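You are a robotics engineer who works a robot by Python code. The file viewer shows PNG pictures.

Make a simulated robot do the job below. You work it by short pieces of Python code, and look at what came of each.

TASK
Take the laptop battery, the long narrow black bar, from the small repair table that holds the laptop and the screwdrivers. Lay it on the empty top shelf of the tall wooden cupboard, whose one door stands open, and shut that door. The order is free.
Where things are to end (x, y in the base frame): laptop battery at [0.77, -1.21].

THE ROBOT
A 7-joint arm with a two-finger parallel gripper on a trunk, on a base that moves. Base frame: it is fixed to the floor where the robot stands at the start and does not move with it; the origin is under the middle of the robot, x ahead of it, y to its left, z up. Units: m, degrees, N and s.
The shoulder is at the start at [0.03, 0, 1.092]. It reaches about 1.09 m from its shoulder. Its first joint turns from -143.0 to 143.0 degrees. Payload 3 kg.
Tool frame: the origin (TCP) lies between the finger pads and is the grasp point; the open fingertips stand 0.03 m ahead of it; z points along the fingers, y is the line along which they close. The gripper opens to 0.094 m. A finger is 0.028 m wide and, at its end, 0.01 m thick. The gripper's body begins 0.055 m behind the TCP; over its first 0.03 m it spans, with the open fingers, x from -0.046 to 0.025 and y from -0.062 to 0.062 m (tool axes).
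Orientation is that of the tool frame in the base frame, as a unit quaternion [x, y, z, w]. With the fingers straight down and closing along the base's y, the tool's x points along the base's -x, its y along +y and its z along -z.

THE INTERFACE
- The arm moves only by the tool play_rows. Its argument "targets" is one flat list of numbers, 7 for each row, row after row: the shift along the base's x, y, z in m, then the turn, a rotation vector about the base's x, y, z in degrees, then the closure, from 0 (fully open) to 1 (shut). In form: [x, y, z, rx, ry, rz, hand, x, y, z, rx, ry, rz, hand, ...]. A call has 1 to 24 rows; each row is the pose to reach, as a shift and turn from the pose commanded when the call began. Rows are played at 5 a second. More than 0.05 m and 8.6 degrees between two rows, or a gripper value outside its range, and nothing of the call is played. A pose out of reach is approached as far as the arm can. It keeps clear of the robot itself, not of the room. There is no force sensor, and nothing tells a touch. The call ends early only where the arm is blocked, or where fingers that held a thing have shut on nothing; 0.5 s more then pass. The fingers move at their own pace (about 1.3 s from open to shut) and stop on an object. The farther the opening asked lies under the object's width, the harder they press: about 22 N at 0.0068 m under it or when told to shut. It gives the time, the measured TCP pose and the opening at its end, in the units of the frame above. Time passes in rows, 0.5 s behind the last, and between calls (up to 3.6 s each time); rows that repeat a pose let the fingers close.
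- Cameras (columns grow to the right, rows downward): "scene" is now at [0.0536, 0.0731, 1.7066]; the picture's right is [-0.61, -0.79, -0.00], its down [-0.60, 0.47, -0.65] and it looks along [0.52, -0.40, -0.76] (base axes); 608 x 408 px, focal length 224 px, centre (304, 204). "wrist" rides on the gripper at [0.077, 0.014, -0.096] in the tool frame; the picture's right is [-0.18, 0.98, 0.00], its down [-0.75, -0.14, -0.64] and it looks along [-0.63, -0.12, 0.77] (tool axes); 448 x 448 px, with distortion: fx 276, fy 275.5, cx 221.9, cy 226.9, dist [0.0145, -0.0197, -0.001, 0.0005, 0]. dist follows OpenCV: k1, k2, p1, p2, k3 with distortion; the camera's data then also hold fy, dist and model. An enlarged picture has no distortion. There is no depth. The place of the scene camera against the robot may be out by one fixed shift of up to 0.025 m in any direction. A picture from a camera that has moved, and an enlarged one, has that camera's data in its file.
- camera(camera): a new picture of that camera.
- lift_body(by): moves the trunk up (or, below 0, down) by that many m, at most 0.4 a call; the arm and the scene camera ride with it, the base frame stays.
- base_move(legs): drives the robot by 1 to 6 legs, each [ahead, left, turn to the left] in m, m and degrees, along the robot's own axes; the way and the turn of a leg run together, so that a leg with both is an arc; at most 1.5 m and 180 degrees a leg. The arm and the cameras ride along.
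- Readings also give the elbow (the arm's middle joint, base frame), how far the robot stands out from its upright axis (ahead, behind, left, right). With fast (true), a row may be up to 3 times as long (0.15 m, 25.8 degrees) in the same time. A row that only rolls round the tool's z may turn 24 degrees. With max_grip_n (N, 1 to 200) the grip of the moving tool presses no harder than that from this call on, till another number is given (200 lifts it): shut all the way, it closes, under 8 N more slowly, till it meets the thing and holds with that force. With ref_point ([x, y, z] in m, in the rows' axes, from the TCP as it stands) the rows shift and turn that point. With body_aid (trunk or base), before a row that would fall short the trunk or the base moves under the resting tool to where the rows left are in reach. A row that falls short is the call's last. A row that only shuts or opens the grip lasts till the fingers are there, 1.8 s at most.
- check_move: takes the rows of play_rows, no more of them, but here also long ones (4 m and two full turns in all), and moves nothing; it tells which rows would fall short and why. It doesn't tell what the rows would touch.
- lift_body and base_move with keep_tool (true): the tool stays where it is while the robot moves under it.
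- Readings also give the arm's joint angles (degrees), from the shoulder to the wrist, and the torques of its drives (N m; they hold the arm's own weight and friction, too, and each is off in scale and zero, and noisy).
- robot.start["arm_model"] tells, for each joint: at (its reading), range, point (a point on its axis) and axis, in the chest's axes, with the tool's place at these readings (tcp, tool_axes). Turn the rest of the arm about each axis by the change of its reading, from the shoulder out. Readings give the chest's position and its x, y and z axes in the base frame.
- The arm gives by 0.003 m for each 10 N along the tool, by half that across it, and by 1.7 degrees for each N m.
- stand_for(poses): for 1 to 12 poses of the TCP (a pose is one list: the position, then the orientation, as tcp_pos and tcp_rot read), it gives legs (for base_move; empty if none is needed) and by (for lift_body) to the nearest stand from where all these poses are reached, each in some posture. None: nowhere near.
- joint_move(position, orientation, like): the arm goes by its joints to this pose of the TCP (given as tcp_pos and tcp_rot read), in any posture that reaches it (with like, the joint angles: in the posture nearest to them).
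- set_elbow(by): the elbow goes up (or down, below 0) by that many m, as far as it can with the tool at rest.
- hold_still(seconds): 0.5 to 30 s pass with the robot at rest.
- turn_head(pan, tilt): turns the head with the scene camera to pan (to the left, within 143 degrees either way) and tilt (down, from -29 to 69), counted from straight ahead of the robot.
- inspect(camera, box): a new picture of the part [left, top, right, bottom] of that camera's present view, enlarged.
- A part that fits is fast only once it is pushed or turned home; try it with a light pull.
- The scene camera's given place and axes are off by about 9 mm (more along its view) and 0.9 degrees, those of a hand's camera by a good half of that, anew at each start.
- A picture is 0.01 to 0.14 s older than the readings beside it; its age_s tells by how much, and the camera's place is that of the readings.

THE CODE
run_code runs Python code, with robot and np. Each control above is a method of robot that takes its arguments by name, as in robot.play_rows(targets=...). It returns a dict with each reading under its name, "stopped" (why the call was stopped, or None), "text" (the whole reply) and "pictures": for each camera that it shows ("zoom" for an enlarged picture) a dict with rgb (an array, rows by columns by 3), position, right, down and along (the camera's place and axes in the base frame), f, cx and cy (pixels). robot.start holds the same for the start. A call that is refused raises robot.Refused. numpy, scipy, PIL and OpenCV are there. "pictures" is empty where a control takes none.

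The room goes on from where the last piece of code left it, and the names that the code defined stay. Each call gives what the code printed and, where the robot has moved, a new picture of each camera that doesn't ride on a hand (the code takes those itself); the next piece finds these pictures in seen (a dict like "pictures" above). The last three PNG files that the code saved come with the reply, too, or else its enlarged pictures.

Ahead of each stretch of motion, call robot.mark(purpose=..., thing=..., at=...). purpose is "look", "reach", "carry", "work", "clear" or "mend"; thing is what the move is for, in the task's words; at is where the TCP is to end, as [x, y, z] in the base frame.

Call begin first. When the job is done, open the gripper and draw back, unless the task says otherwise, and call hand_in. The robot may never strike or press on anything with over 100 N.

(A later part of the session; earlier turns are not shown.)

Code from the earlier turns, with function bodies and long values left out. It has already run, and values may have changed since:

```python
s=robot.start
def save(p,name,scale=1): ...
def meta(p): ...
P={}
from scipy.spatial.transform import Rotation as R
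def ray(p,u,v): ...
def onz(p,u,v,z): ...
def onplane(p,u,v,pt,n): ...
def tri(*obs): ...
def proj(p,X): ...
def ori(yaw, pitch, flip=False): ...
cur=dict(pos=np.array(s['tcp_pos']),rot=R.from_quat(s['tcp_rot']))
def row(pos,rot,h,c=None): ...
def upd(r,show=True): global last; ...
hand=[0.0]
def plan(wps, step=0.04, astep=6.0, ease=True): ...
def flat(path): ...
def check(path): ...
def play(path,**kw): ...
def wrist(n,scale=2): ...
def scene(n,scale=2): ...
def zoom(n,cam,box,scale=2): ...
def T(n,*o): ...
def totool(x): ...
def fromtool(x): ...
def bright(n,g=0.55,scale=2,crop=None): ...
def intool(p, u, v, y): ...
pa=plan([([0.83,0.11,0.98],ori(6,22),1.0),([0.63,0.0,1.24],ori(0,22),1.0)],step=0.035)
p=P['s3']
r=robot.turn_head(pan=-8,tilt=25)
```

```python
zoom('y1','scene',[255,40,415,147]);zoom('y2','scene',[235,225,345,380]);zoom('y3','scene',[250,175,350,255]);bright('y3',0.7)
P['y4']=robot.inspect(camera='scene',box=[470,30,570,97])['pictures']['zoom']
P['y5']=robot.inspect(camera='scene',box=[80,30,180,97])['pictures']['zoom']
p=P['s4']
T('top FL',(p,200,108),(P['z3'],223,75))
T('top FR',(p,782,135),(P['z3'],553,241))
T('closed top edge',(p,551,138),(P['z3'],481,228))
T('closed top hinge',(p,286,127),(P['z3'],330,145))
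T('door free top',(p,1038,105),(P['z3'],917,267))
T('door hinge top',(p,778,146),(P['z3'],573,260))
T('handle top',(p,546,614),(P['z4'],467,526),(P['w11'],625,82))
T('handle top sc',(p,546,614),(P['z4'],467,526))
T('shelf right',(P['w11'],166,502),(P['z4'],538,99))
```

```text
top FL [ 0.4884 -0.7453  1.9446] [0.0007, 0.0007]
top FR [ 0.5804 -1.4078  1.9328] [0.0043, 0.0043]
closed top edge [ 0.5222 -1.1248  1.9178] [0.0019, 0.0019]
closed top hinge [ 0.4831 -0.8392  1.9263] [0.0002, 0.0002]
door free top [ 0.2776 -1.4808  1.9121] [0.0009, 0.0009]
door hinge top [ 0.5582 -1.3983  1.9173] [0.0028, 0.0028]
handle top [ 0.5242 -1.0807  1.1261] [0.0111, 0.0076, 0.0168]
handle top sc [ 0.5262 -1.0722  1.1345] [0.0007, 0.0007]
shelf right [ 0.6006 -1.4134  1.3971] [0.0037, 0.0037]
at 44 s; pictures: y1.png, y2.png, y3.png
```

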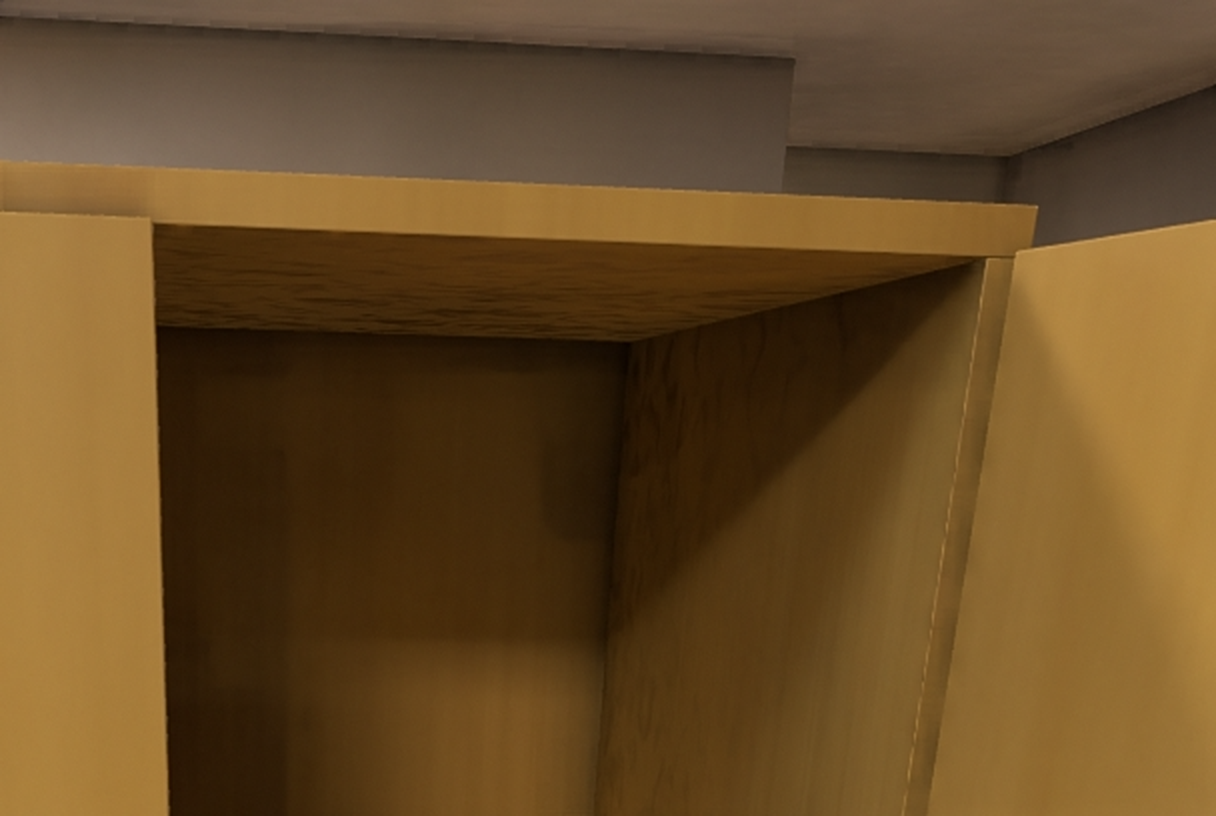

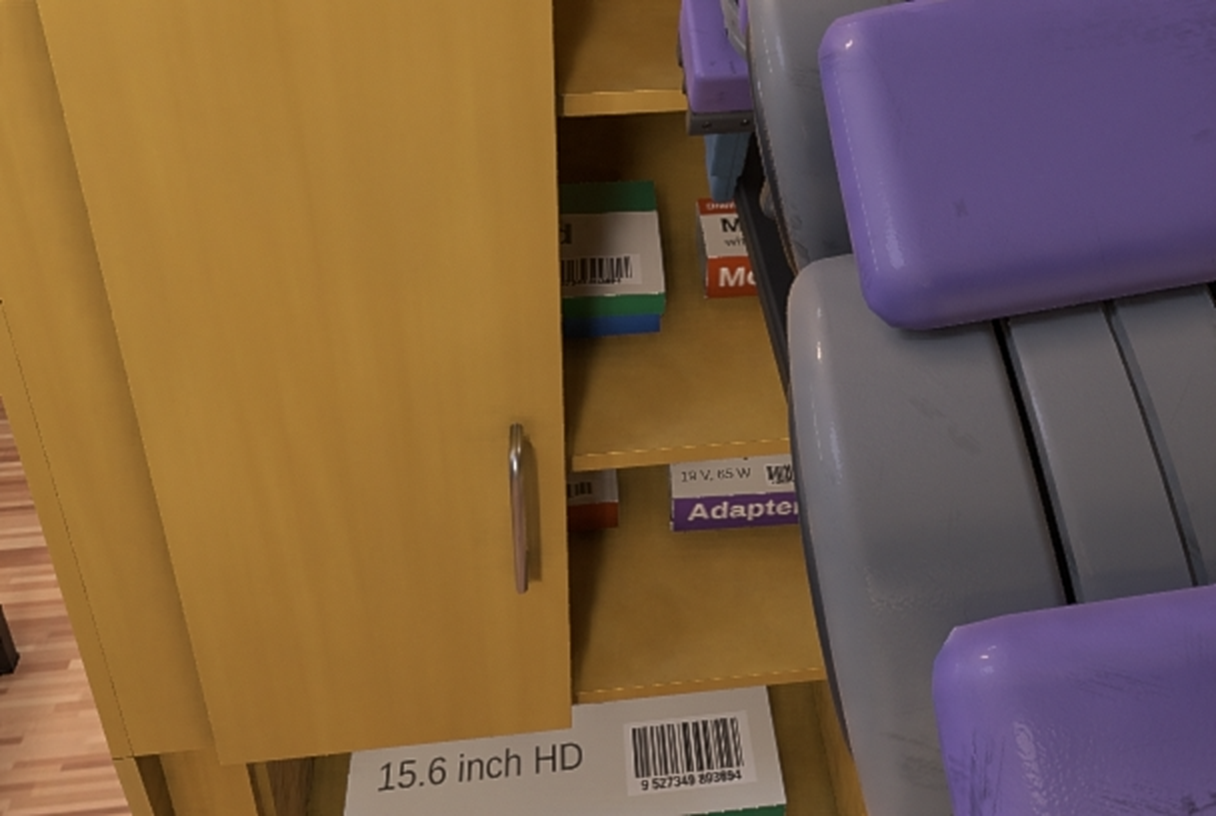

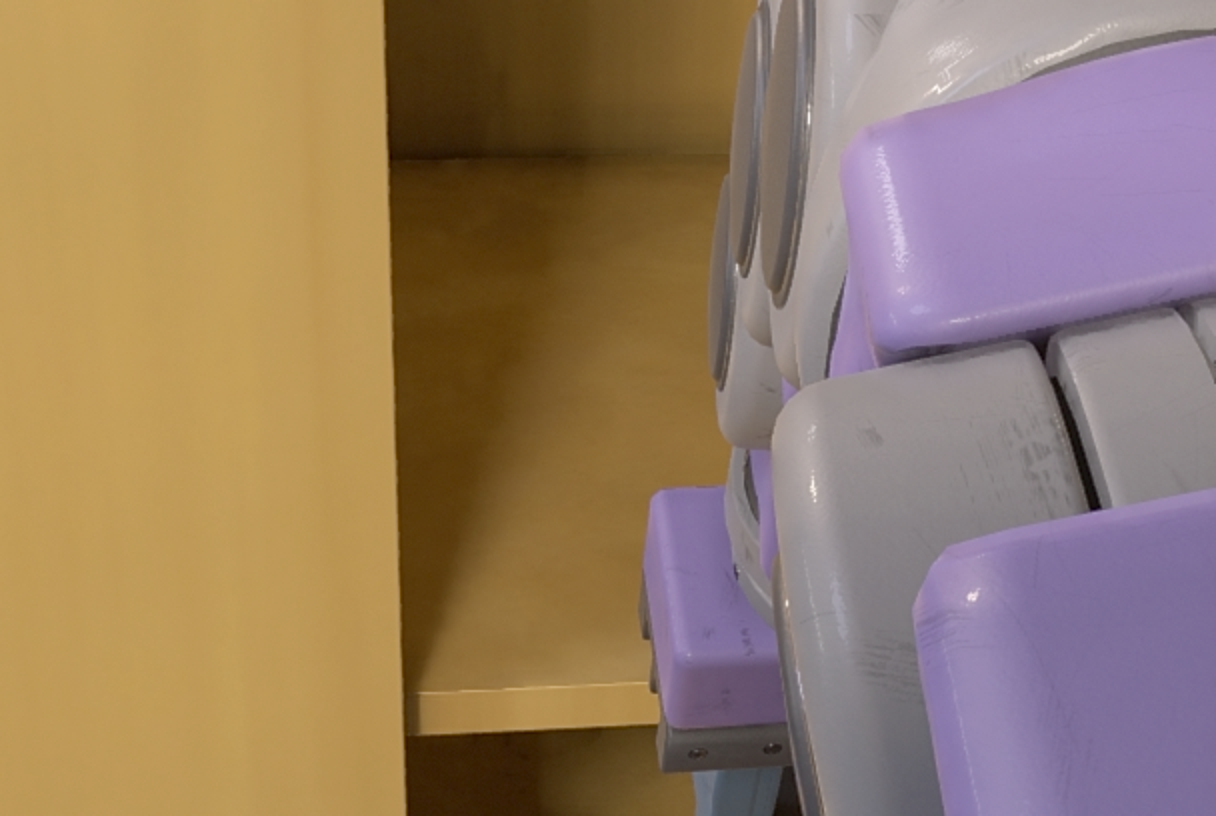

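```python
from scipy.optimize import least_squares
def isw(p): return abs(np.linalg.norm(p['position']-np.array([0,0,0]))) and p.get('_w',False)
for k,p in P.items(): p['_w']=k.startswith('w')
def corr(p,th):
    q=dict(p);Rw=np.array([p['right'],p['down'],p['along']]).T
    if p['_w']: dp=Rw@th[9:12];dr=th[12:15]
    else: dp=th[0:3]+Rw@th[3:6];dr=th[6:9]
    R2_=Rw@R.from_rotvec(dr).as_matrix()
    q['position']=p['position']+dp;q['right'],q['down'],q['along']=R2_.T
    return q
def tl(pos,q,x): return np.array(pos)+R.from_quat(q).apply(x)
p2=([0.8332,0.0868,0.8636],[-0.024,0.987,0.004,0.157]);p3=([0.849,0.0925,0.7817],[-0.023,0.992,0.003,0.121]);p0=(s['tcp_pos'],s['tcp_rot']);p4=(last['tcp_pos'],last['tcp_rot'])
known=[('z6',433,187,tl(*p2,[.013,.0365,.029])),('z6',626,186,tl(*p2,[.013,-.0365,.029])),('z7',416,303,tl(*p3,[.013,.0365,.029])),('y2',722,198,tl(*p4,[.013,.0215,.029])),
 ('w2z',166,686,tl(*p2,[.0135,-.031,.03])),('w2z',701,591,tl(*p2,[.0135,.031,.03])),('w2',335,428,tl(*p2,[-.0135,-.031,.03])),('w0',236,349,tl(*p0,[.0135,-.0475,.03])),('w0',639,277,tl(*p0,[.0135,.0475,.03])),
 ('w3',301,338,tl(*p3,[.0135,-.031,.03])),('w3',565,291,tl(*p3,[.0135,.031,.03]))]
ties={
'screw':([('w1z',245,344),('w2',179,6),('z2',653,316),('z5',682,380),('z6',629,359)],None),
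'hole':([('w1z',212,41),('z2',694,380),('z5',688,451),('z6',637,431)],None),
'tab1':([('w1z',305,478),('w2z',181,266),('w3',229,284)],None),
'tab2':([('w1z',351,524),('w2z',252,325),('w3',283,321),('z6',572,307),('z2',582,290)],None),
'tablec':([('z0',1092,368),('w0',580,303),('s2',838,514),('s4',246,695)],0.749),
'tablefar':([('z0',662,17),('s2',755,346),('s4',333,548),('w1',137,474)],0.749),
'cFL':([('w0',325,168),('s3',346,677)],0.0),
'cBL':([('w0',384,362),('s3',183,778),('s0',616,446)],0.0),
'topFL':([('s4',200,108),('z3',223,75)],None),
'topFR':([('y1',1037,206),('z3',553,241)],None),
'cl_edge_top':([('y1',150,217),('z3',481,228)],None),
'cl_hinge_top':([('s4',286,127),('z3',330,145)],None),
'cl_hinge_bot':([('y2',219,765),('s3',223,558),('w0',127,319)],None),
'door_free':([('s4',1038,105),('z3',917,267)],None),
'door_hinge':([('y1',1016,251),('z3',573,260)],None),
'handle':([('y2',516,428),('z4',467,526),('w11',625,82),('s3',86,393)],None),
'shelfR':([('w11',166,502),('z4',538,99),('z1',557,222)],None),
'roomc':([('s1',962,562),('s3',510,235)],0.0),
'stoolf':([('s1',726,625),('s3',370,388)],0.0),
}
names=list(ties)
X0=[tri(*[(P[k],u/2,v/2) for k,u,v in ties[n][0]])[0] if ties[n][1] is None else onz(P[ties[n][0][0][0]],ties[n][0][0][1]/2,ties[n][0][0][2]/2,ties[n][1]) for n in names]
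sig=np.array([.012]*3+[.005,.005,.008]+[.009]*3+[.003,.003,.005]+[.006]*3)
used=set(k for n in names for k,_,_ in ties[n][0])|set(k[0] for k in known)
def res(z,show=False):
    th=z[:15];Q={k:corr(P[k],th) for k in used};out=list(th/sig)
    def e(k,u,v,X,s0):
        o,d=ray(Q[k],u/2-.25,v/2-.25);L=np.linalg.norm(X-o);c=np.cross(X-o,d)
        if show: print('   ',k,round(np.linalg.norm(c)*1000,1),end='')
        return list(c/np.hypot(s0,0.002*L))
    for k,u,v,X in known: out+=e(k,u,v,X,0.002)
    for i,n in enumerate(names):
        X=z[15+3*i:18+3*i]
        if show: print('\n',n,X,end='')
        for k,u,v in ties[n][0]: out+=e(k,u,v,X,0.0012)
        if ties[n][1] is not None: out.append((X[2]-ties[n][1])/0.002)
    return np.array(out)
sol=least_squares(res,np.r_[np.zeros(15),np.ravel(X0)],loss='soft_l1',diff_step=None,x_scale=0.01)
TH=sol.x[:15];print(TH);res(sol.x,True);PT={n:sol.x[15+3*i:18+3*i] for i,n in enumerate(names)}
def Cp(k): P[k]['_w']=k.startswith('w');return corr(P[k],TH)
```

```text
[-0.0032 -0.0073 -0.0074  0.0009  0.0034 -0.0137  0.0024  0.0017 -0.0232 -0.0008  0.0008  0.0079 -0.001   0.0089 -0.    ]
    z6 0.7    z6 1.1    z7 1.6    y2 1.0    w2z 0.6    w2z 1.5    w2 0.7    w0 1.1    w0 0.8    w3 1.3    w3 0.8
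 screw [0.7766 0.0479 0.7938]    w1z 0.3    w2 0.3    z2 1.1    z5 0.6    z6 0.4
 hole [0.7384 0.0468 0.799 ]    w1z 0.2    z2 1.2    z5 0.3    z6 0.3
 tab1 [0.8176 0.0573 0.7635]    w1z 0.4    w2z 0.8    w3 0.6
 tab2 [0.8264 0.0649 0.7652]    w1z 0.5    w2z 0.9    w3 0.7    z6 1.3    z2 0.8
 tablec [ 0.5541 -0.3394  0.7481]    z0 1.2    w0 0.5    s2 2.2    s4 3.3
 tablefar [ 1.0455 -0.264   0.7506]    z0 1.0    s2 1.9    s4 7.3    w1 0.5
 cFL [ 0.5175 -0.7363  0.    ]    w0 1.5    s3 3.3
 cBL [ 1.0013 -0.7297 -0.0001]    w0 1.2    s3 2.8    s0 0.9
 topFL [ 0.4844 -0.7328  1.9344]    s4 0.3    z3 0.3
 topFR [ 0.5891 -1.4179  1.9341]    y1 0.3    z3 0.9
 cl_edge_top [ 0.5244 -1.1225  1.9164]    y1 1.5    z3 5.8
 cl_hinge_top [ 0.4808 -0.8294  1.9177]    s4 0.1    z3 0.1
 cl_hinge_bot [ 0.4814 -0.8282  0.7497]    y2 2.1    s3 4.8    w0 0.8
 door_free [ 0.2834 -1.5004  1.9173]    s4 0.2    z3 0.9
 door_hinge [ 0.5655 -1.4065  1.9179]    y1 0.0    z3 0.1
 handle [ 0.518  -1.0887  1.1192]    y2 1.6    z4 1.3    w11 0.2    s3 2.2
 shelfR [ 0.5891 -1.4013  1.399 ]    w11 0.1    z4 1.3    z1 0.5
 roomc [-1.3791 -3.3758  0.    ]    s1 4.0    s3 4.0
 stoolf [ 0.0768 -2.1511 -0.    ]    s1 2.1    s3 2.2
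at 44 s; pictures: none, as the robot has not moved
```

```python
nrm=np.array([np.cos(np.radians(8.6)),np.sin(np.radians(8.6)),0])
print('shelf edge',onplane(Cp('y3'),250,344,PT['shelfR'],nrm),onplane(Cp('w11'),325,219,PT['shelfR'],nrm),'back',onz(Cp('y3'),250,79,1.4))
print('battery ends',onz(Cp('z6'),545/2,709/2,0.768),onz(Cp('z6'),498/2,175/2,0.768),onz(Cp('w2z'),250,328,0.768))
print('after regrip (tcp .8461,.1136)',onz(Cp('z15'),452/2,707/2,0.768),onz(Cp('w7'),233,243,0.768))
robot.mark(purpose='carry',thing='laptop battery',at=[0.836,-1.198,1.434])
r=robot.base_move(legs=[[0.254,-0.03,0]]);upd(r)
scene('s5');wrist('w12')
```

```text
shelf edge [ 0.5515 -1.1528  1.3985] [ 0.5482 -1.131   1.3989] back [ 1.0393 -1.1049  1.4   ]
battery ends [0.6382 0.0797 0.768 ] [0.8952 0.095  0.768 ] [0.8961 0.0958 0.768 ]
after regrip (tcp .8461,.1136) [0.6441 0.106  0.768 ] [0.9028 0.1148 0.768 ]
stopped: None
time: 46.5
tcp_pos: [0.6514, -1.2345, 1.4813]
tcp_rot: [-0.09, 0.977, 0.019, 0.191]
gripper_width: 0.0316
joint angles: [10.9, 3.9, -7.5, 19.0, 17.8, 23.2, -8.2]
joint torques: [1.36, -14.16, 2.06, -6.72, -0.11, -0.91, -0.05]
elbow: [0.3372, -1.2679, 1.7331]
trunk travel left (down, up): [-0.284, 0.106]
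robot x, y, heading: [0.0979, -1.3356, 10.5]
stands out: [0.584, 0.292, 0.258, 0.261]
chest position: [0.1032, -1.3336, 1.2757]
chest axes: [[0.9844, 0.1761, -0.0019], [-0.1761, 0.9844, -0.0008], [0.0017, 0.0011, 1.0]]
head pan, tilt: [-8.1, 24.9]
at 46 s; pictures: scene, s5.png, w12.png
```

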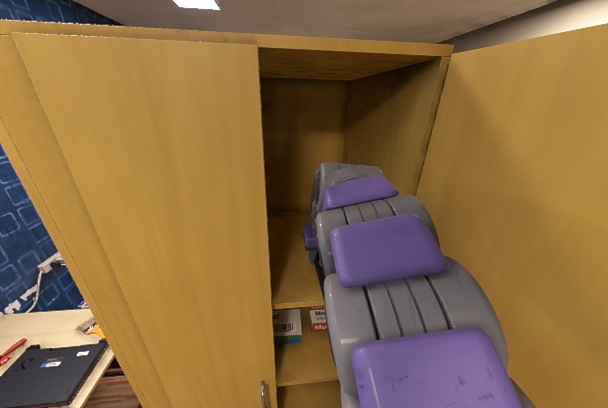

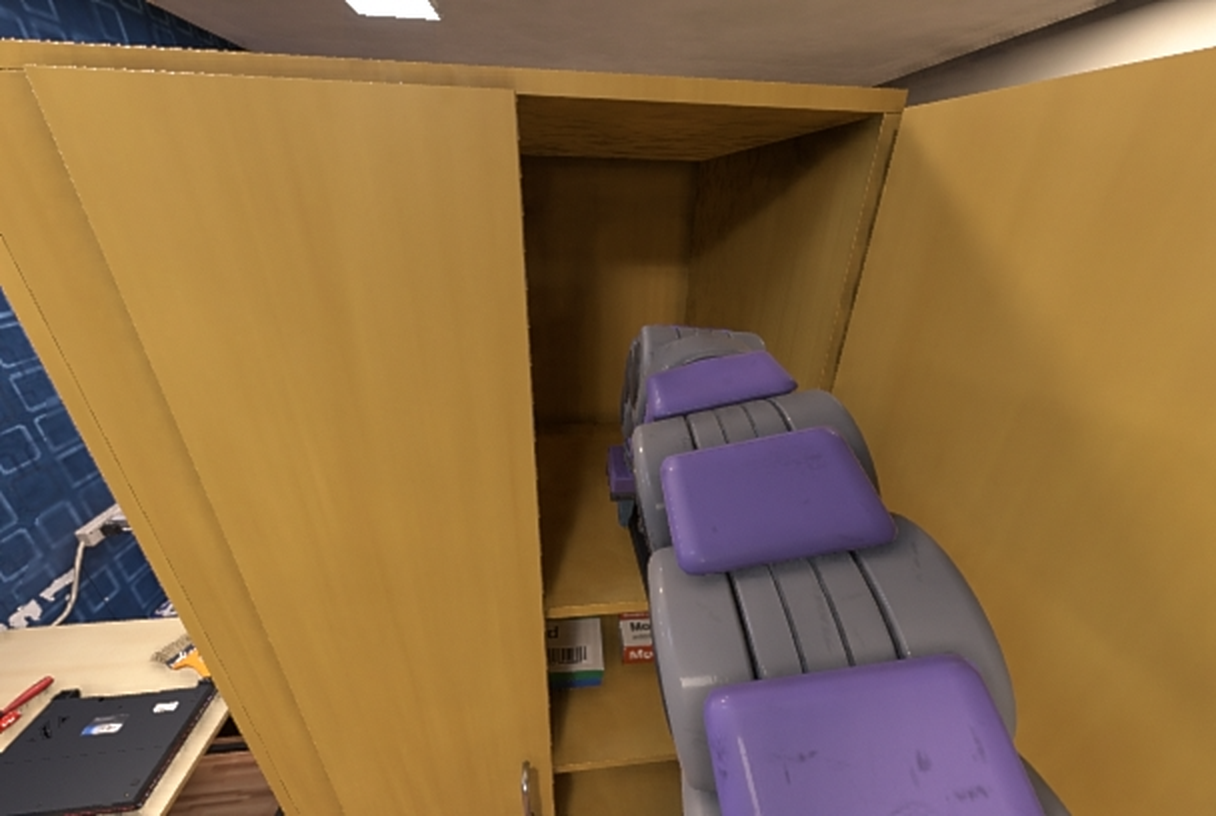

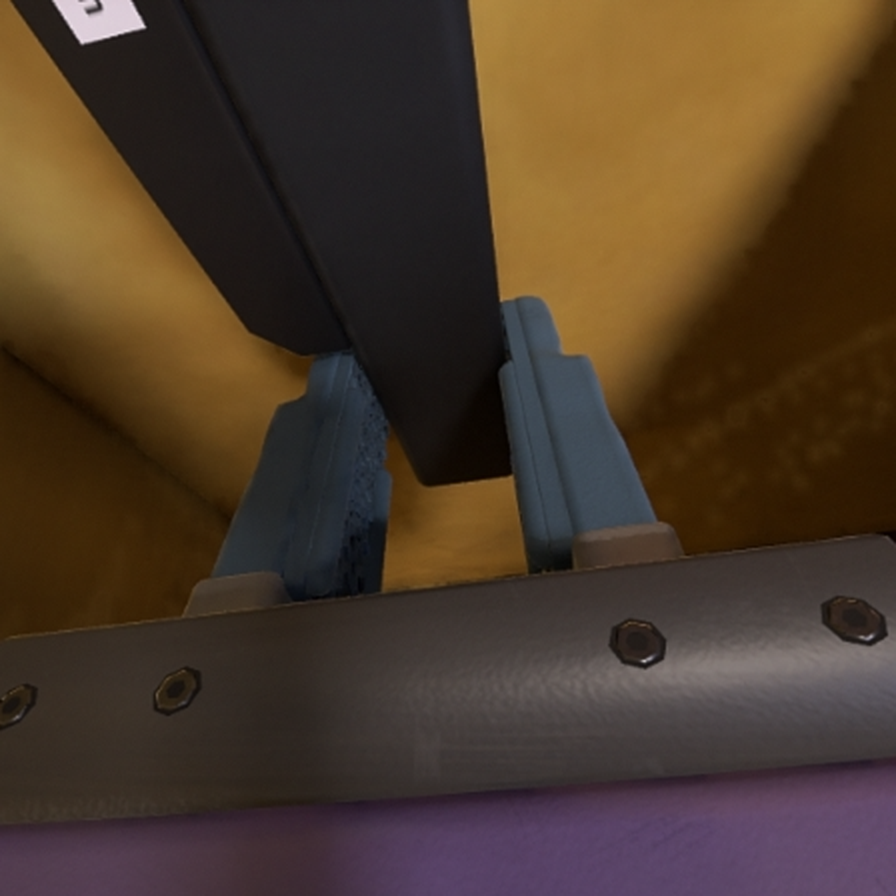

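```python
print('shelf edge',onplane(Cp('s5'),295-.25,301.5-.25,PT['shelfR'],nrm))
R4=ori(10.5,22);F=np.array([0.8415,-1.195,1.436])
pa=plan([([0.78,-1.208,1.474],R4,1.0),([0.835,-1.196,1.456],R4,1.0)],step=0.03)+[(F+[-0.002,0,0.010],R4,1.0),(F+[0,0,0.004],R4,1.0),(F,R4,1.0)]
if check(pa):
    robot.mark(purpose='carry',thing='laptop battery',at=[0.8415,-1.195,1.432])
    play(pa);wrist('w13');zoom('y6','scene',[250,170,370,290]);bright('y6',0.6)
```

```text
shelf edge [ 0.5547 -1.1742  1.4026]
11 rows: every row is in reach
stopped: None
time: 49.1
tcp_pos: [0.8409, -1.1946, 1.4357]
tcp_rot: [-0.09, 0.977, 0.019, 0.191]
gripper_width: 0.0316
joint angles: [11.6, 18.4, -7.0, 2.2, 7.6, 31.0, 3.1]
joint torques: [1.32, -22.05, 1.79, -4.01, -0.41, -1.51, 0.01]
elbow: [0.5311, -1.2618, 1.6139]
joints allow a turn about the tool's z of: [180.0, -180.0]
trunk travel left (down, up): [-0.284, 0.106]
robot x, y, heading: [0.0979, -1.3356, 10.5]
stands out: [0.778, 0.292, 0.258, 0.261]
chest position: [0.1062, -1.3329, 1.2764]
chest axes: [[0.9843, 0.1762, -0.0033], [-0.1762, 0.9844, -0.0004], [0.0031, 0.001, 1.0]]
head pan, tilt: [-8.1, 24.9]
at 49 s; pictures: scene, w13.png, y6.png
```

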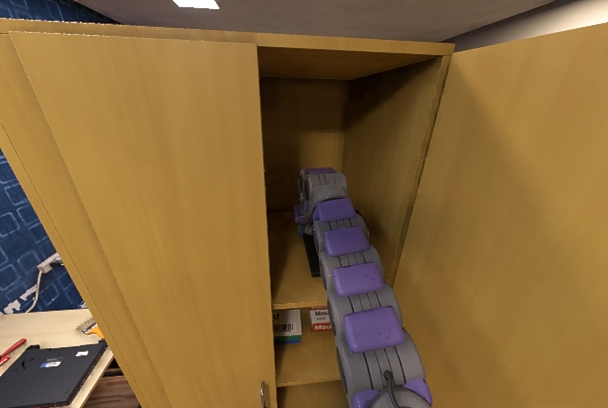

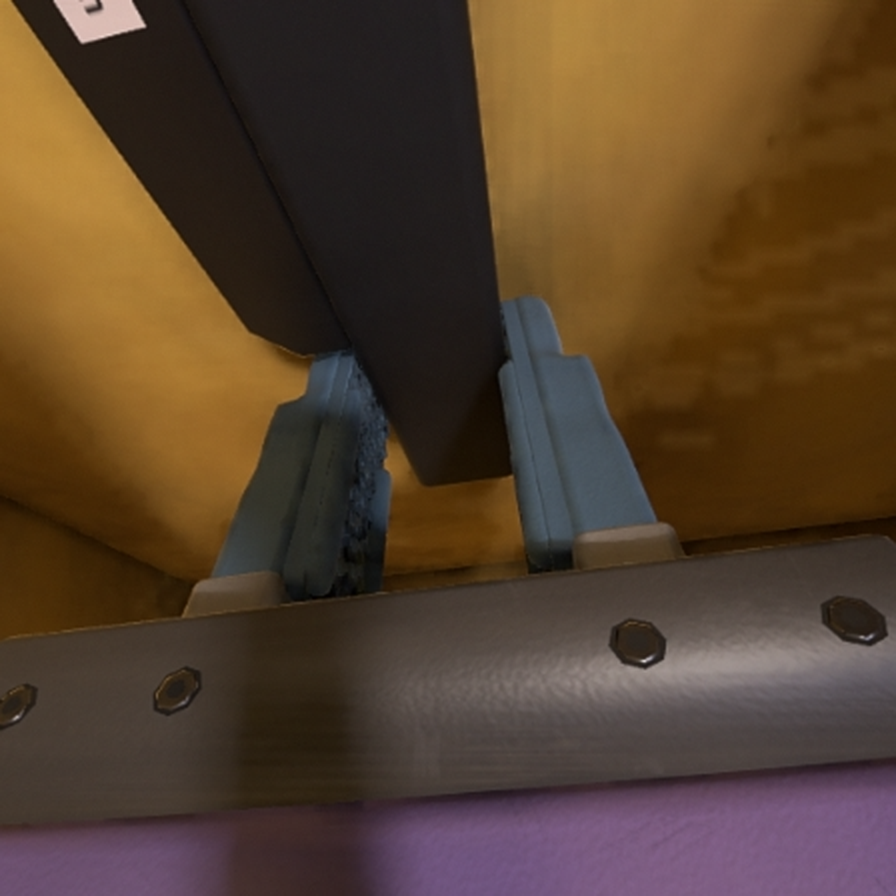

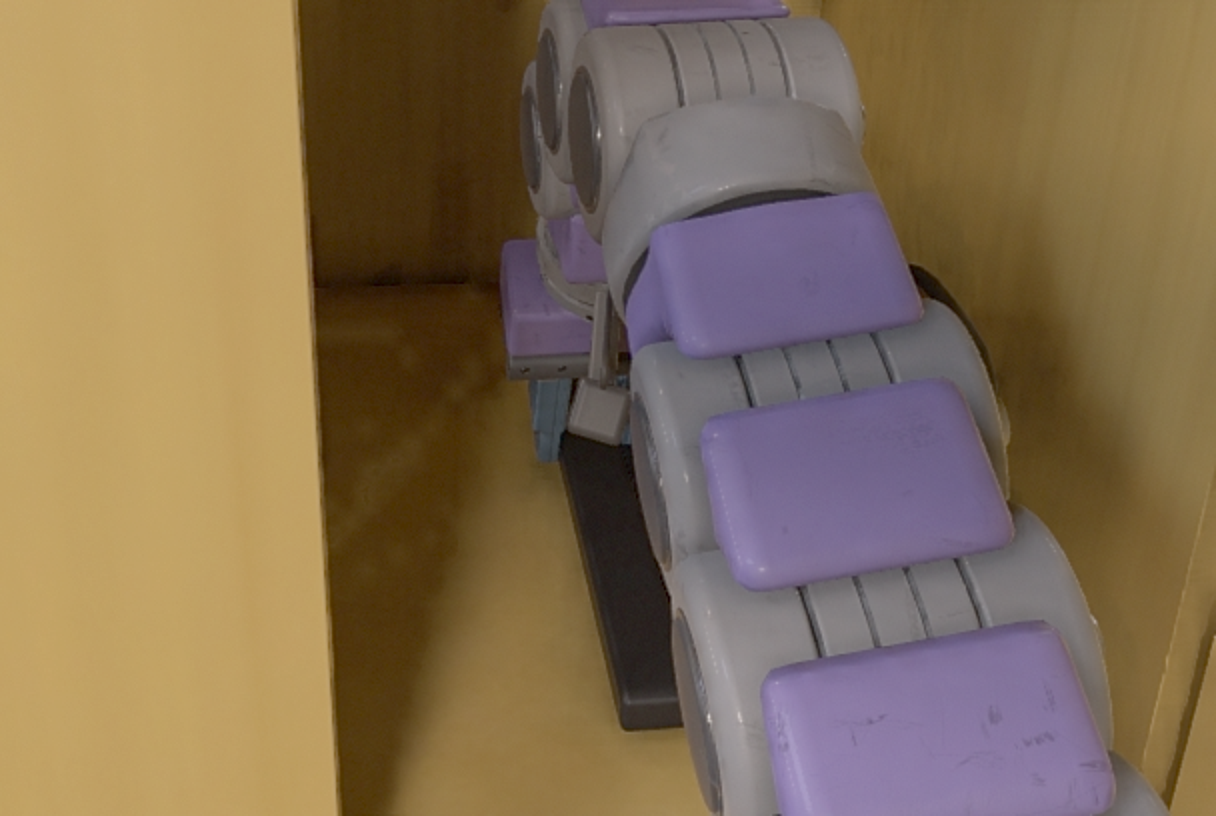

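```python
def planeof(k,a_,b_):
    p=Cp(k);o,d1=ray(p,a_[0]/2-.25,a_[1]/2-.25);o,d2=ray(p,b_[0]/2-.25,b_[1]/2-.25);n=np.cross(d1,d2);return o,n/np.linalg.norm(n)
o,n=planeof('w12',(3,345),(228,518))
for uv in [(0,496),(190,578)]: print(onplane(Cp('w13'),uv[0]/2,uv[1]/2,o,n), onplane(Cp('w13'),uv[0]/2,uv[1]/2,PT['shelfR'],[-nrm[1],nrm[0],0]))
r=robot.play_rows(targets=[0,0,-0.0025,0,0,0,1, 0,0,-0.0045,0,0,0,1]);upd(r)
wrist('w14')
```

```text
[ 0.9237 -1.3479  1.401 ] [ 0.9265 -1.3502  1.3995]
[ 1.0764 -1.3412  1.3881] [ 1.0525 -1.3312  1.3955]
stopped: None
time: 49.8
tcp_pos: [0.8398, -1.1962, 1.4344]
tcp_rot: [-0.089, 0.978, 0.015, 0.189]
gripper_width: 0.0317
joint angles: [11.6, 18.5, -7.0, 2.1, 7.3, 31.0, 3.1]
joint torques: [0.63, -5.72, -0.29, 7.06, 0.09, 3.48, 0.08]
elbow: [0.5336, -1.2672, 1.6103]
joints allow a turn about the tool's z of: [180.0, -180.0]
trunk travel left (down, up): [-0.284, 0.106]
robot x, y, heading: [0.0979, -1.3356, 10.5]
stands out: [0.777, 0.292, 0.258, 0.261]
chest position: [0.1036, -1.3318, 1.2767]
chest axes: [[0.9844, 0.1761, -0.0025], [-0.1761, 0.9844, -0.0005], [0.0024, 0.0009, 1.0]]
head pan, tilt: [-8.1, 24.9]
at 50 s; pictures: scene, w14.png
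```

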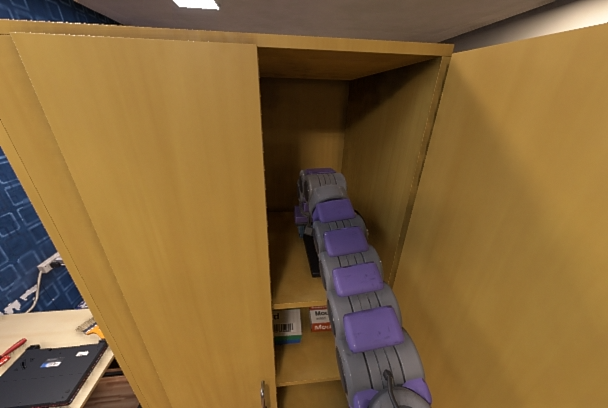

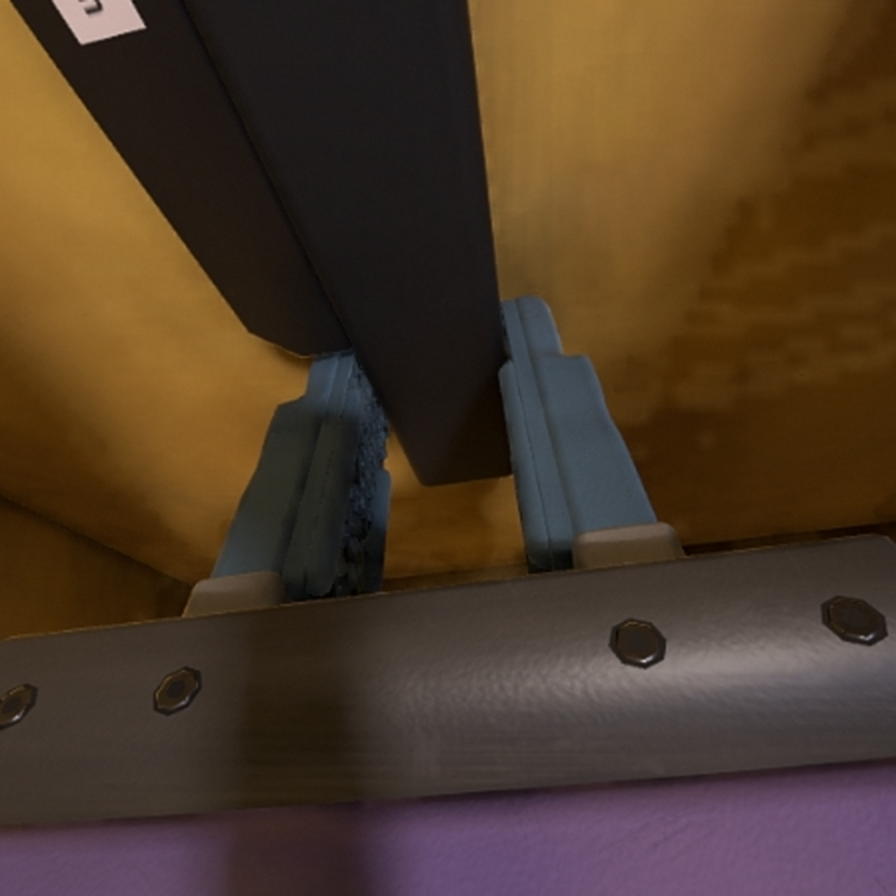

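```python
H=np.array([0.570,-1.422,0]);ZD=1.42
tips=np.array([[x,y,z] for x in (-.014,.014) for y,z in ((-.007,.03),(.007,.03),(-.011,.025),(.011,.025))])
def doorpose(th,gap=0.0,rad=0.25,H=H):
    t=(198.4-th)/100;Rr_=ori(53-25*t,62+10*t)
    u=np.array([np.cos(np.radians(th)),np.sin(np.radians(th)),0]);n=np.array([-u[1],u[0],0])
    tw=Rr_.apply(tips);c=Rr_.apply([0,0,.03])
    pos=H+u*(rad-c@u)+n*(gap-(tw@n).min())+[0,0,ZD]
    return pos,Rr_,1.0
def T2(b): return R.from_euler('z',b[2],degrees=True),np.array([b[0],b[1],0])
def emu(path,b):
    Ra,ta=T2(last['robot x, y, heading']);Rb,tb=T2(b)
    return [(Ra.apply(Rb.inv().apply(p_-tb))+ta,Ra*Rb.inv()*r_,h_) for p_,r_,h_ in path]
Ra,ta=T2(last['robot x, y, heading'])
for rr,pp,zz in [(0.48,35,1.50),(0.5,45,1.52),(0.45,25,1.49)]:
    ret=[(cur['pos']+[0,0,0.05],R4,0.4),(Ra.apply([rr,0,zz])+ta,ori(10.5,pp),1.0)]
    check(ret)
for b_ in [(-0.24,-1.66,10.5),(-0.28,-1.66,10.5),(-0.2,-1.66,10.5)]:
    print(b_);check(ret+emu([doorpose(198.4,0.05)]+[doorpose(t) for t in np.linspace(198.4,98.4,11)],b_))
print(doorpose(198.4,0.05)[0],doorpose(98.4)[0])
```

```text
2 rows: would fall short: row 1 (row 1: the arm can't take that pose from this posture; short by 0.011 m and 0.0 degrees; another posture of the arm reaches the last pose; with body_aid the robot looks for a place from which the rows are in reach)
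2 rows: would fall short: row 1 (row 1: the arm can't take that pose from this posture; short by 0.011 m and 0.0 degrees; another posture of the arm reaches the last pose; with body_aid the robot looks for a place from which the rows are in reach)
2 rows: would fall short: row 1 (row 1: the arm can't take that pose from this posture; short by 0.011 m and 0.0 degrees; another posture of the arm reaches the last pose; with body_aid the robot looks for a place from which the rows are in reach)
(-0.24, -1.66, 10.5)
14 rows: would fall short: row 1 (row 1: the arm can't take that pose from this posture; short by 0.011 m and 0.0 degrees; another posture of the arm reaches the last pose; with body_aid the robot looks for a place from which the rows are in reach)
(-0.28, -1.66, 10.5)
14 rows: would fall short: row 1 (row 1: the arm can't take that pose from this posture; short by 0.011 m and 0.0 degrees; another posture of the arm reaches the last pose; with body_aid the robot looks for a place from which the rows are in reach)
(-0.2, -1.66, 10.5)
14 rows: would fall short: row 1 (row 1: the arm can't take that pose from this posture; short by 0.011 m and 0.0 degrees; another posture of the arm reaches the last pose; with body_aid the robot looks for a place from which the rows are in reach)
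[ 0.3359 -1.5793  1.42  ] [ 0.5019 -1.189   1.42  ]
at 50 s; pictures: scene
```

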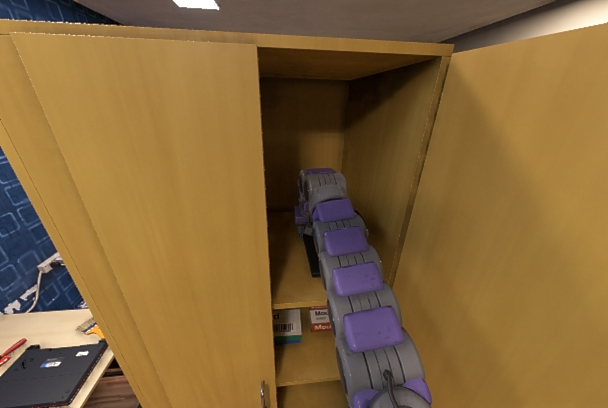

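```python
zt=R4.apply([0,0,1]);F=cur['pos'].copy()
for rr,pp,zz in [(0.48,35,1.50),(0.52,45,1.52),(0.55,55,1.52),(0.45,25,1.49),(0.5,35,1.50)]:
    ret=[(F-0.055*zt,ori(10.5,25),0.1),(Ra.apply([rr,0,zz])+ta,ori(10.5,pp),1.0)]
    print(rr,pp,zz,end=' ');check(ret)
for b_ in [(-0.24,-1.66,10.5),(-0.30,-1.66,10.5),(-0.30,-1.72,10.5),(-0.2,-1.66,10.5)]:
    print(b_);check(ret+emu([doorpose(198.4,0.05)]+[doorpose(t) for t in np.linspace(198.4,98.4,11)],b_))
```

```text
0.48 35 1.5 2 rows: every row is in reach
0.52 45 1.52 2 rows: every row is in reach
0.55 55 1.52 2 rows: every row is in reach
0.45 25 1.49 2 rows: every row is in reach
0.5 35 1.5 2 rows: every row is in reach
(-0.24, -1.66, 10.5)
14 rows: every row is in reach
(-0.3, -1.66, 10.5)
14 rows: every row is in reach
(-0.3, -1.72, 10.5)
14 rows: every row is in reach
(-0.2, -1.66, 10.5)
14 rows: every row is in reach
at 50 s; pictures: scene
```

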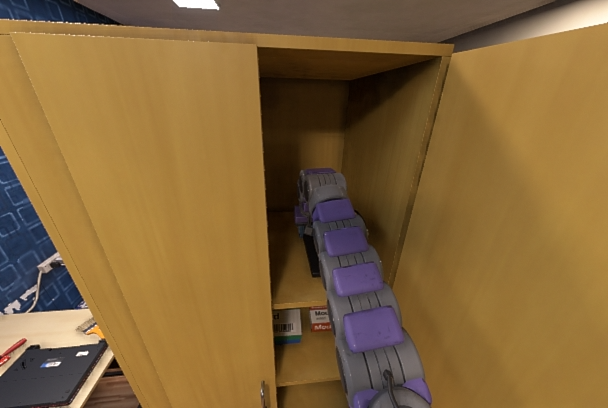

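```python
Fc=np.array([0.841,-1.195,1.4315])   # commanded pose
cur['pos']=Fc+[0,0,0.004];cur['rot']=R4;hand[0]=0.12
E=Ra.apply([0.52,0,1.51])+ta
pa=[(cur['pos'].copy(),R4,0.12)]+plan([(F-0.055*zt,ori(10.5,25),0.12),(F+[-0.10,-0.0185,0.073],ori(10.5,29),0.25),(E,ori(10.5,40),1.0)],step=0.035)
cur['pos']=Fc
pa=[(Fc.copy(),R4,0.12)]+pa[1:]
if check(pa):
    robot.mark(purpose='clear',thing='laptop battery',at=[float(x) for x in E])
    play(pa);wrist('w15');zoom('y7','scene',[250,190,370,310]);bright('y7',0.6)
```

```text
10 rows: every row is in reach
stopped: None
time: 53.1
tcp_pos: [0.6075, -1.2411, 1.5076]
tcp_rot: [-0.086, 0.935, 0.03, 0.342]
gripper_width: 0.0
joint angles: [5.9, -1.9, -5.6, 26.2, 20.2, 13.9, -13.6]
joint torques: [1.89, -8.33, 0.33, -3.61, -0.11, -0.72, 0.01]
elbow: [0.2378, -1.2785, 1.7436]
joints allow a turn about the tool's z of: [60.0, -210.0]
trunk travel left (down, up): [-0.284, 0.106]
robot x, y, heading: [0.0977, -1.3357, 10.5]
stands out: [0.547, 0.292, 0.258, 0.261]
chest position: [0.1012, -1.3335, 1.2764]
chest axes: [[0.9844, 0.1762, -0.0011], [-0.1762, 0.9844, -0.0007], [0.001, 0.0009, 1.0]]
head pan, tilt: [-8.1, 24.9]
at 53 s; pictures: scene, w15.png, y7.png
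```

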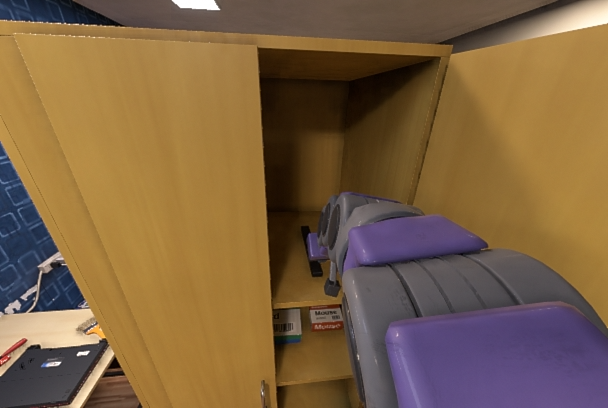

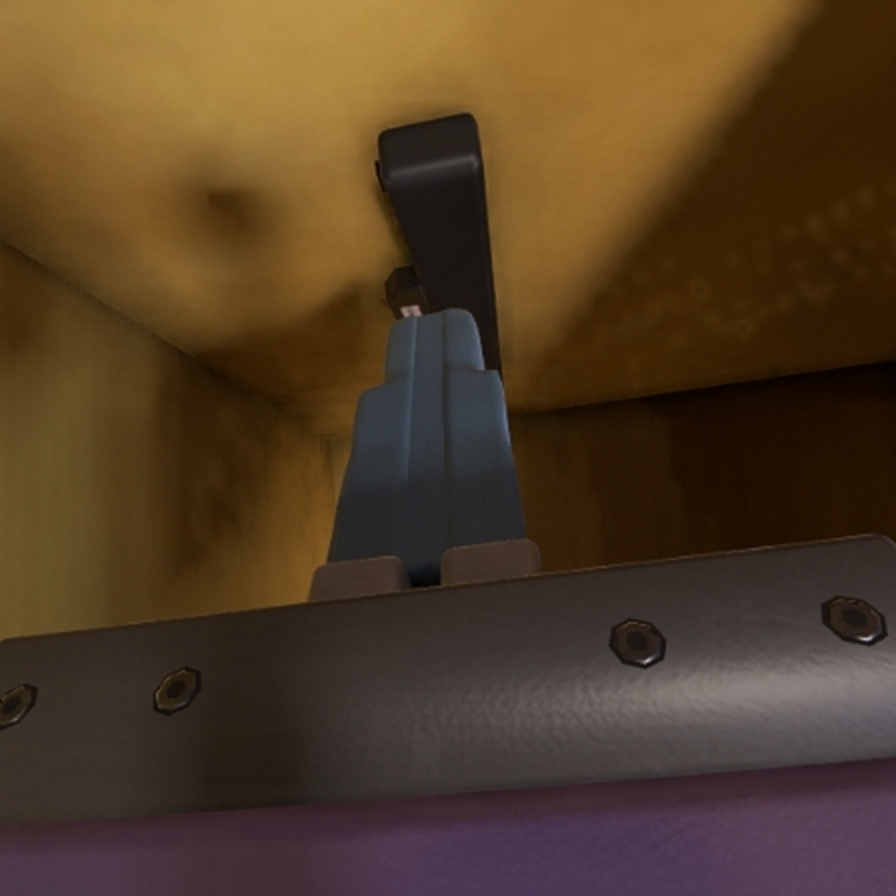

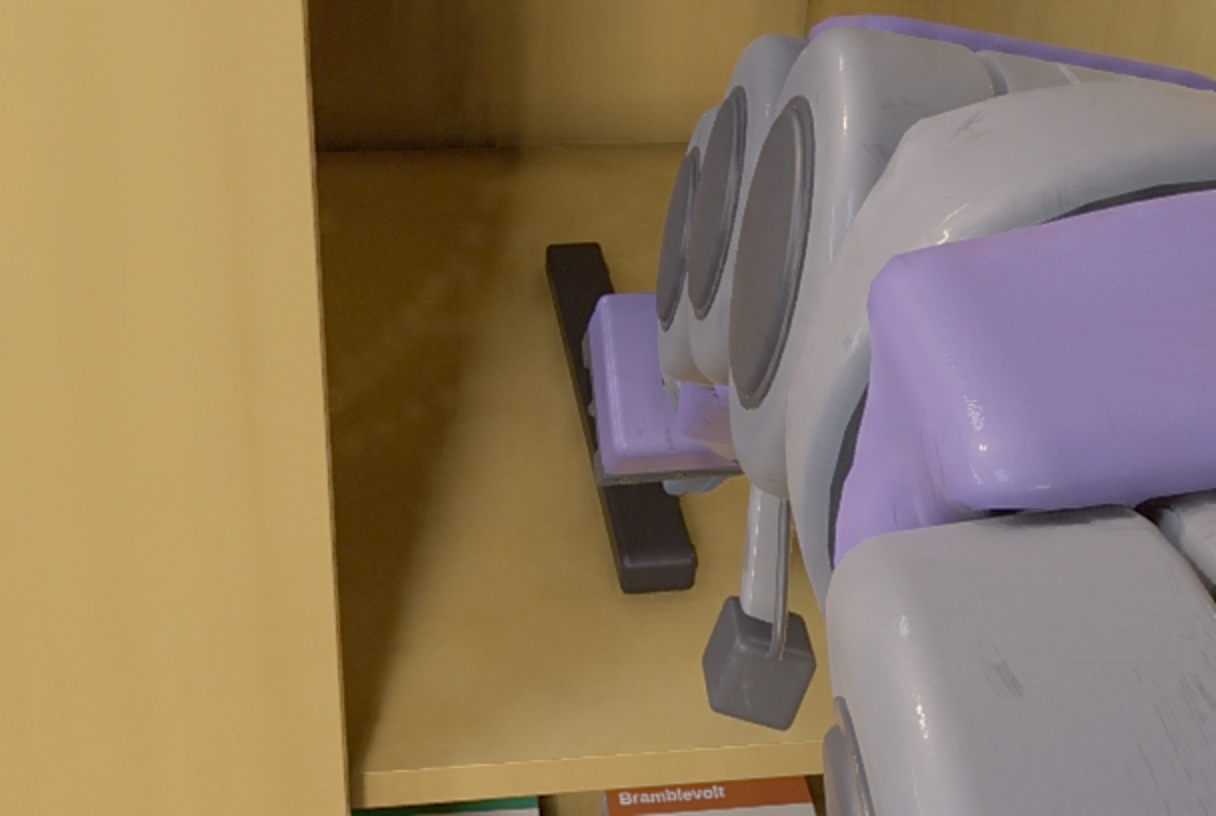

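```python
e1=onz(Cp('y7'),573/2,243/2,1.42);e2=onz(Cp('y7'),657/2,560/2,1.42);print(e1,e2,(e1+e2)/2)
robot.mark(purpose='reach',thing='cupboard door',at=[0.336,-1.579,1.42])
r=robot.base_move(legs=[[-0.46,-0.07,0],[0,-0.23,0]]);upd(r)
scene('s6');wrist('w16')
```

```text
[ 0.8899 -1.1856  1.42  ] [ 0.6399 -1.2297  1.42  ] [ 0.7649 -1.2077  1.42  ]
stopped: None
time: 57.8
tcp_pos: [0.2053, -1.6191, 1.5075]
tcp_rot: [-0.085, 0.935, 0.031, 0.343]
gripper_width: 0.0
joint angles: [6.0, -1.9, -5.6, 26.1, 20.1, 14.0, -13.6]
joint torques: [0.84, -8.33, 0.17, -4.5, 0.06, -0.72, 0.0]
elbow: [-0.167, -1.6561, 1.746]
trunk travel left (down, up): [-0.284, 0.106]
robot x, y, heading: [-0.3052, -1.709, 10.1]
stands out: [0.547, 0.3, 0.27, 0.266]
chest position: [-0.3015, -1.7091, 1.2756]
chest axes: [[0.9849, 0.1731, -0.0012], [-0.1731, 0.9849, -0.0004], [0.0012, 0.0006, 1.0]]
head pan, tilt: [-8.1, 24.9]
at 58 s; pictures: scene, s6.png, w16.png
```

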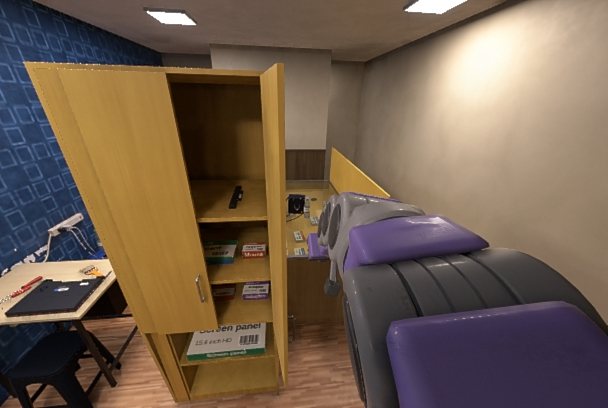

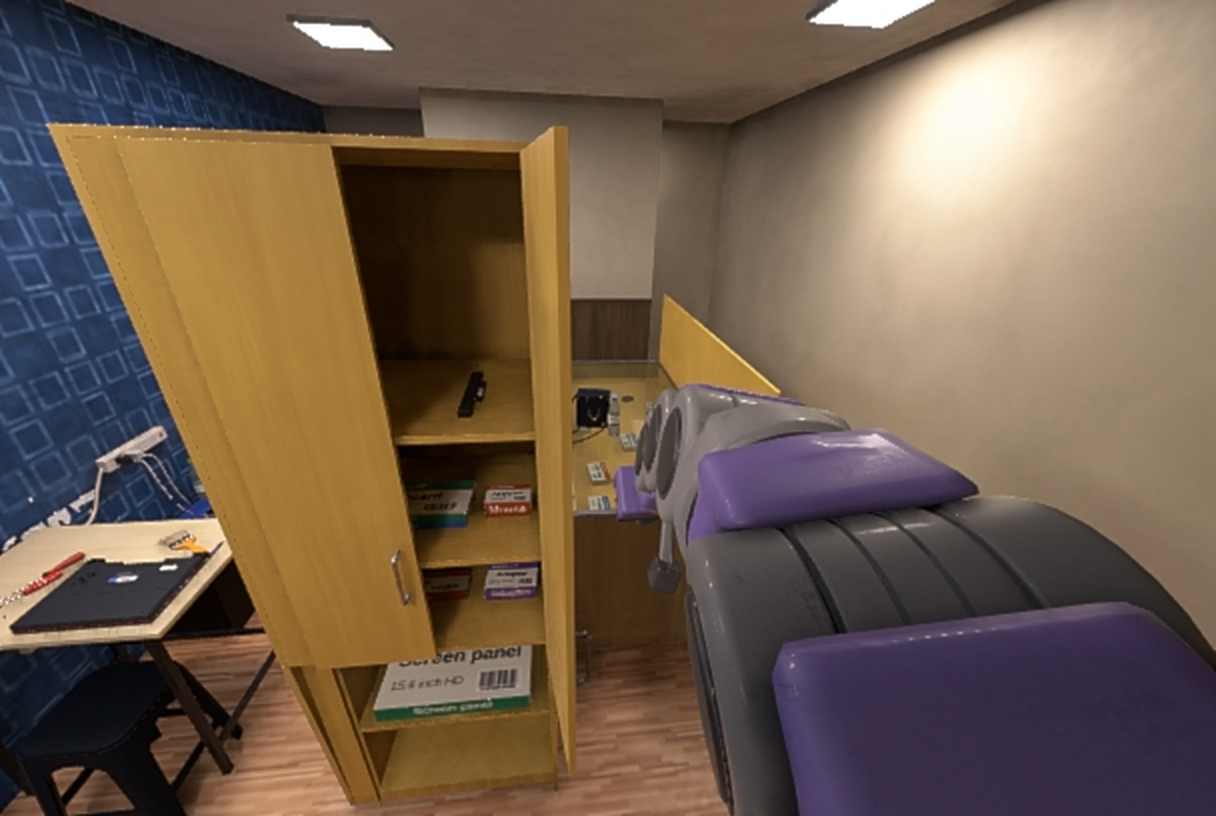

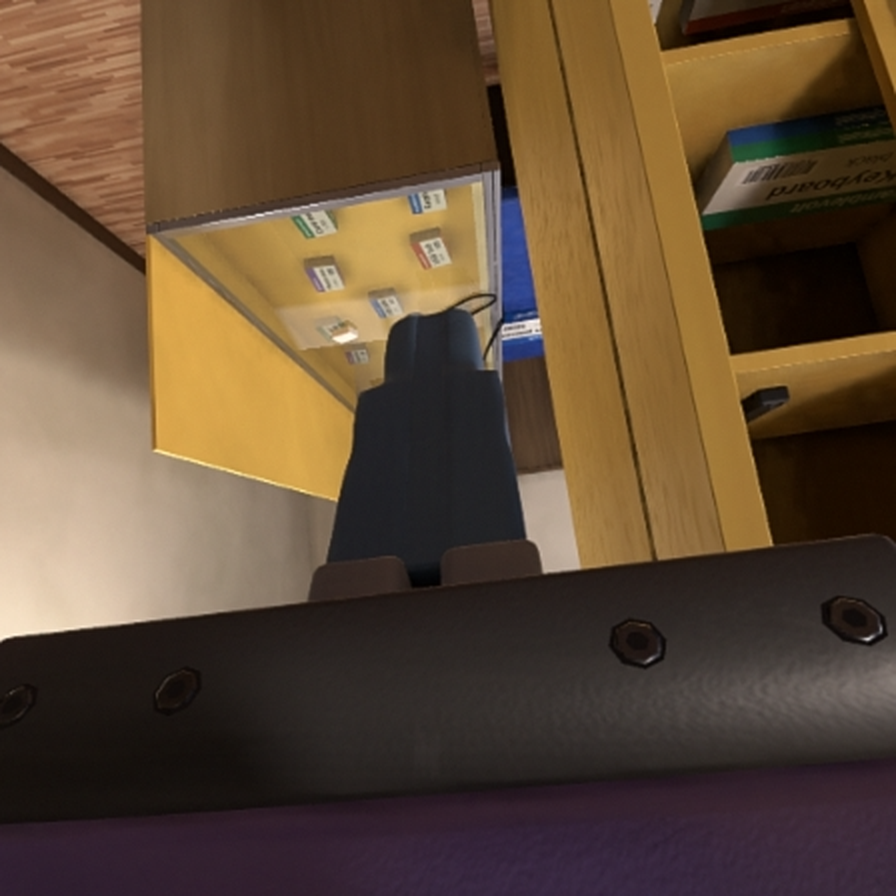

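```python
q=Cp('s6')
T('door free inner',(q,553,126),(Cp('s4'),1038,105),(Cp('z3'),917,267))
T('door free outer',(q,568,127),(Cp('s4'),1053,107))
T('closed edge top',(q,330,146),(Cp('y1'),150,217),(Cp('s5'),513,90))
T('closed edge bot',(q,435,659),(Cp('y2'),571,727))
def pushpose(th,gap=0.0):
    p_,r_,h_=doorpose(th,gap);return p_+[0,0,0.03],r_,h_
pre=pushpose(198.4,0.045)
pa=plan([pre],step=0.04,astep=7.5,ease=False)+[pushpose(198.4,0.022),pushpose(198.4,0.005)]
pa+=[pushpose(t) for t in (196,191,184,176,167,158,149,140,131,123,116,110,106,104)]
st=np.array([np.linalg.norm(pa[i+1][0]-pa[i][0]) for i in range(len(pa)-1)]);print(st.max(),len(pa))
if len(pa)<=24 and check(pa) and check(pa[::2]+[pushpose(97.5)]):
    robot.mark(purpose='work',thing='cupboard door',at=[float(x) for x in pushpose(98.5)[0]])
    play(pa);scene('s7');wrist('w17');zoom('y8','scene',[130,50,290,157])
```

```text
door free inner [ 0.284  -1.5016  1.9179] [0.0004, 0.0008, 0.0007]
door free outer [ 0.2906 -1.5166  1.9178] [0.0004, 0.0004]
closed edge top [ 0.5272 -1.1213  1.9177] [0.0006, 0.0008, 0.0008]
closed edge bot [ 0.5191 -1.1226  0.7584] [0.0005, 0.0005]
0.04022717956125434 23
23 rows: every row is in reach
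13 rows: would fall short: row 13 (row 13: the arm can't take that pose from this posture; short by 0.009 m and 1.0 degrees; the last pose is in reach with the trunk moved by 0.05 m; with body_aid the robot looks for a place from which the rows are in reach)
at 58 s; pictures: scene
```

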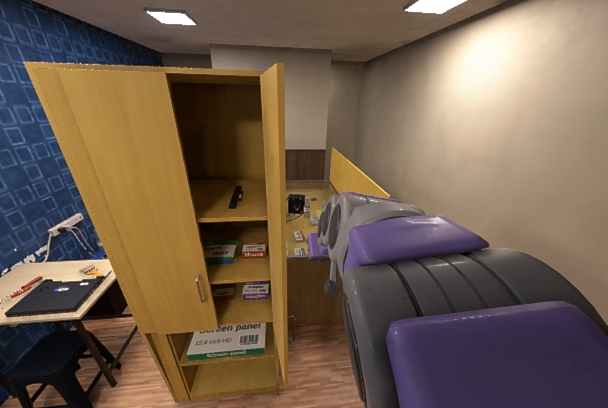

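```python
def pushpose(th,gap=0.0,rad=0.25):
    t=min(1,(198.4-th)/94);Rr_=ori(53-23*t,62+18*t)
    u=np.array([np.cos(np.radians(th)),np.sin(np.radians(th)),0]);n=np.array([-u[1],u[0],0])
    tw=Rr_.apply(tips);c=Rr_.apply([0,0,.03])
    return H+u*(rad-c@u)+n*(gap-(tw@n).min())+[0,0,1.41],Rr_,1.0
pre=pushpose(198.4,0.045)
pa=plan([pre],step=0.04,astep=7.5,ease=False)+[pushpose(198.4,0.022),pushpose(198.4,0.005)]
pa+=[pushpose(t) for t in (196,191,184,176,167,158,149,140,131,123,116,110,106,104)]
print(len(pa))
if len(pa)<=24 and check(pa) and check(pa[::2]+[pushpose(96)]):
    robot.mark(purpose='work',thing='cupboard door',at=[float(x) for x in pushpose(98.5)[0]])
    play(pa);scene('s7');wrist('w17');zoom('y8','scene',[130,50,290,157])
```

```text
23
23 rows: every row is in reach
13 rows: every row is in reach
stopped: None
time: 62.9
tcp_pos: [0.4779, -1.1919, 1.4105]
tcp_rot: [-0.199, 0.74, 0.167, 0.62]
gripper_width: 0.0
joint angles: [-55.2, 23.3, 20.1, 4.8, 9.0, 2.3, -22.1]
joint torques: [1.2, -17.46, -4.19, -5.1, -0.22, -0.7, -0.07]
elbow: [0.0778, -1.4218, 1.4753]
joints allow a turn about the tool's z of: [190.0, -290.0]
trunk travel left (down, up): [-0.284, 0.106]
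robot x, y, heading: [-0.3034, -1.711, 10.0]
stands out: [0.892, 0.299, 0.402, 0.266]
chest position: [-0.3, -1.7058, 1.2752]
chest axes: [[0.9849, 0.1731, -0.0029], [-0.1731, 0.9849, -0.0031], [0.0023, 0.0036, 1.0]]
head pan, tilt: [-8.1, 24.9]
at 63 s; pictures: scene, s7.png, w17.png, y8.png
```

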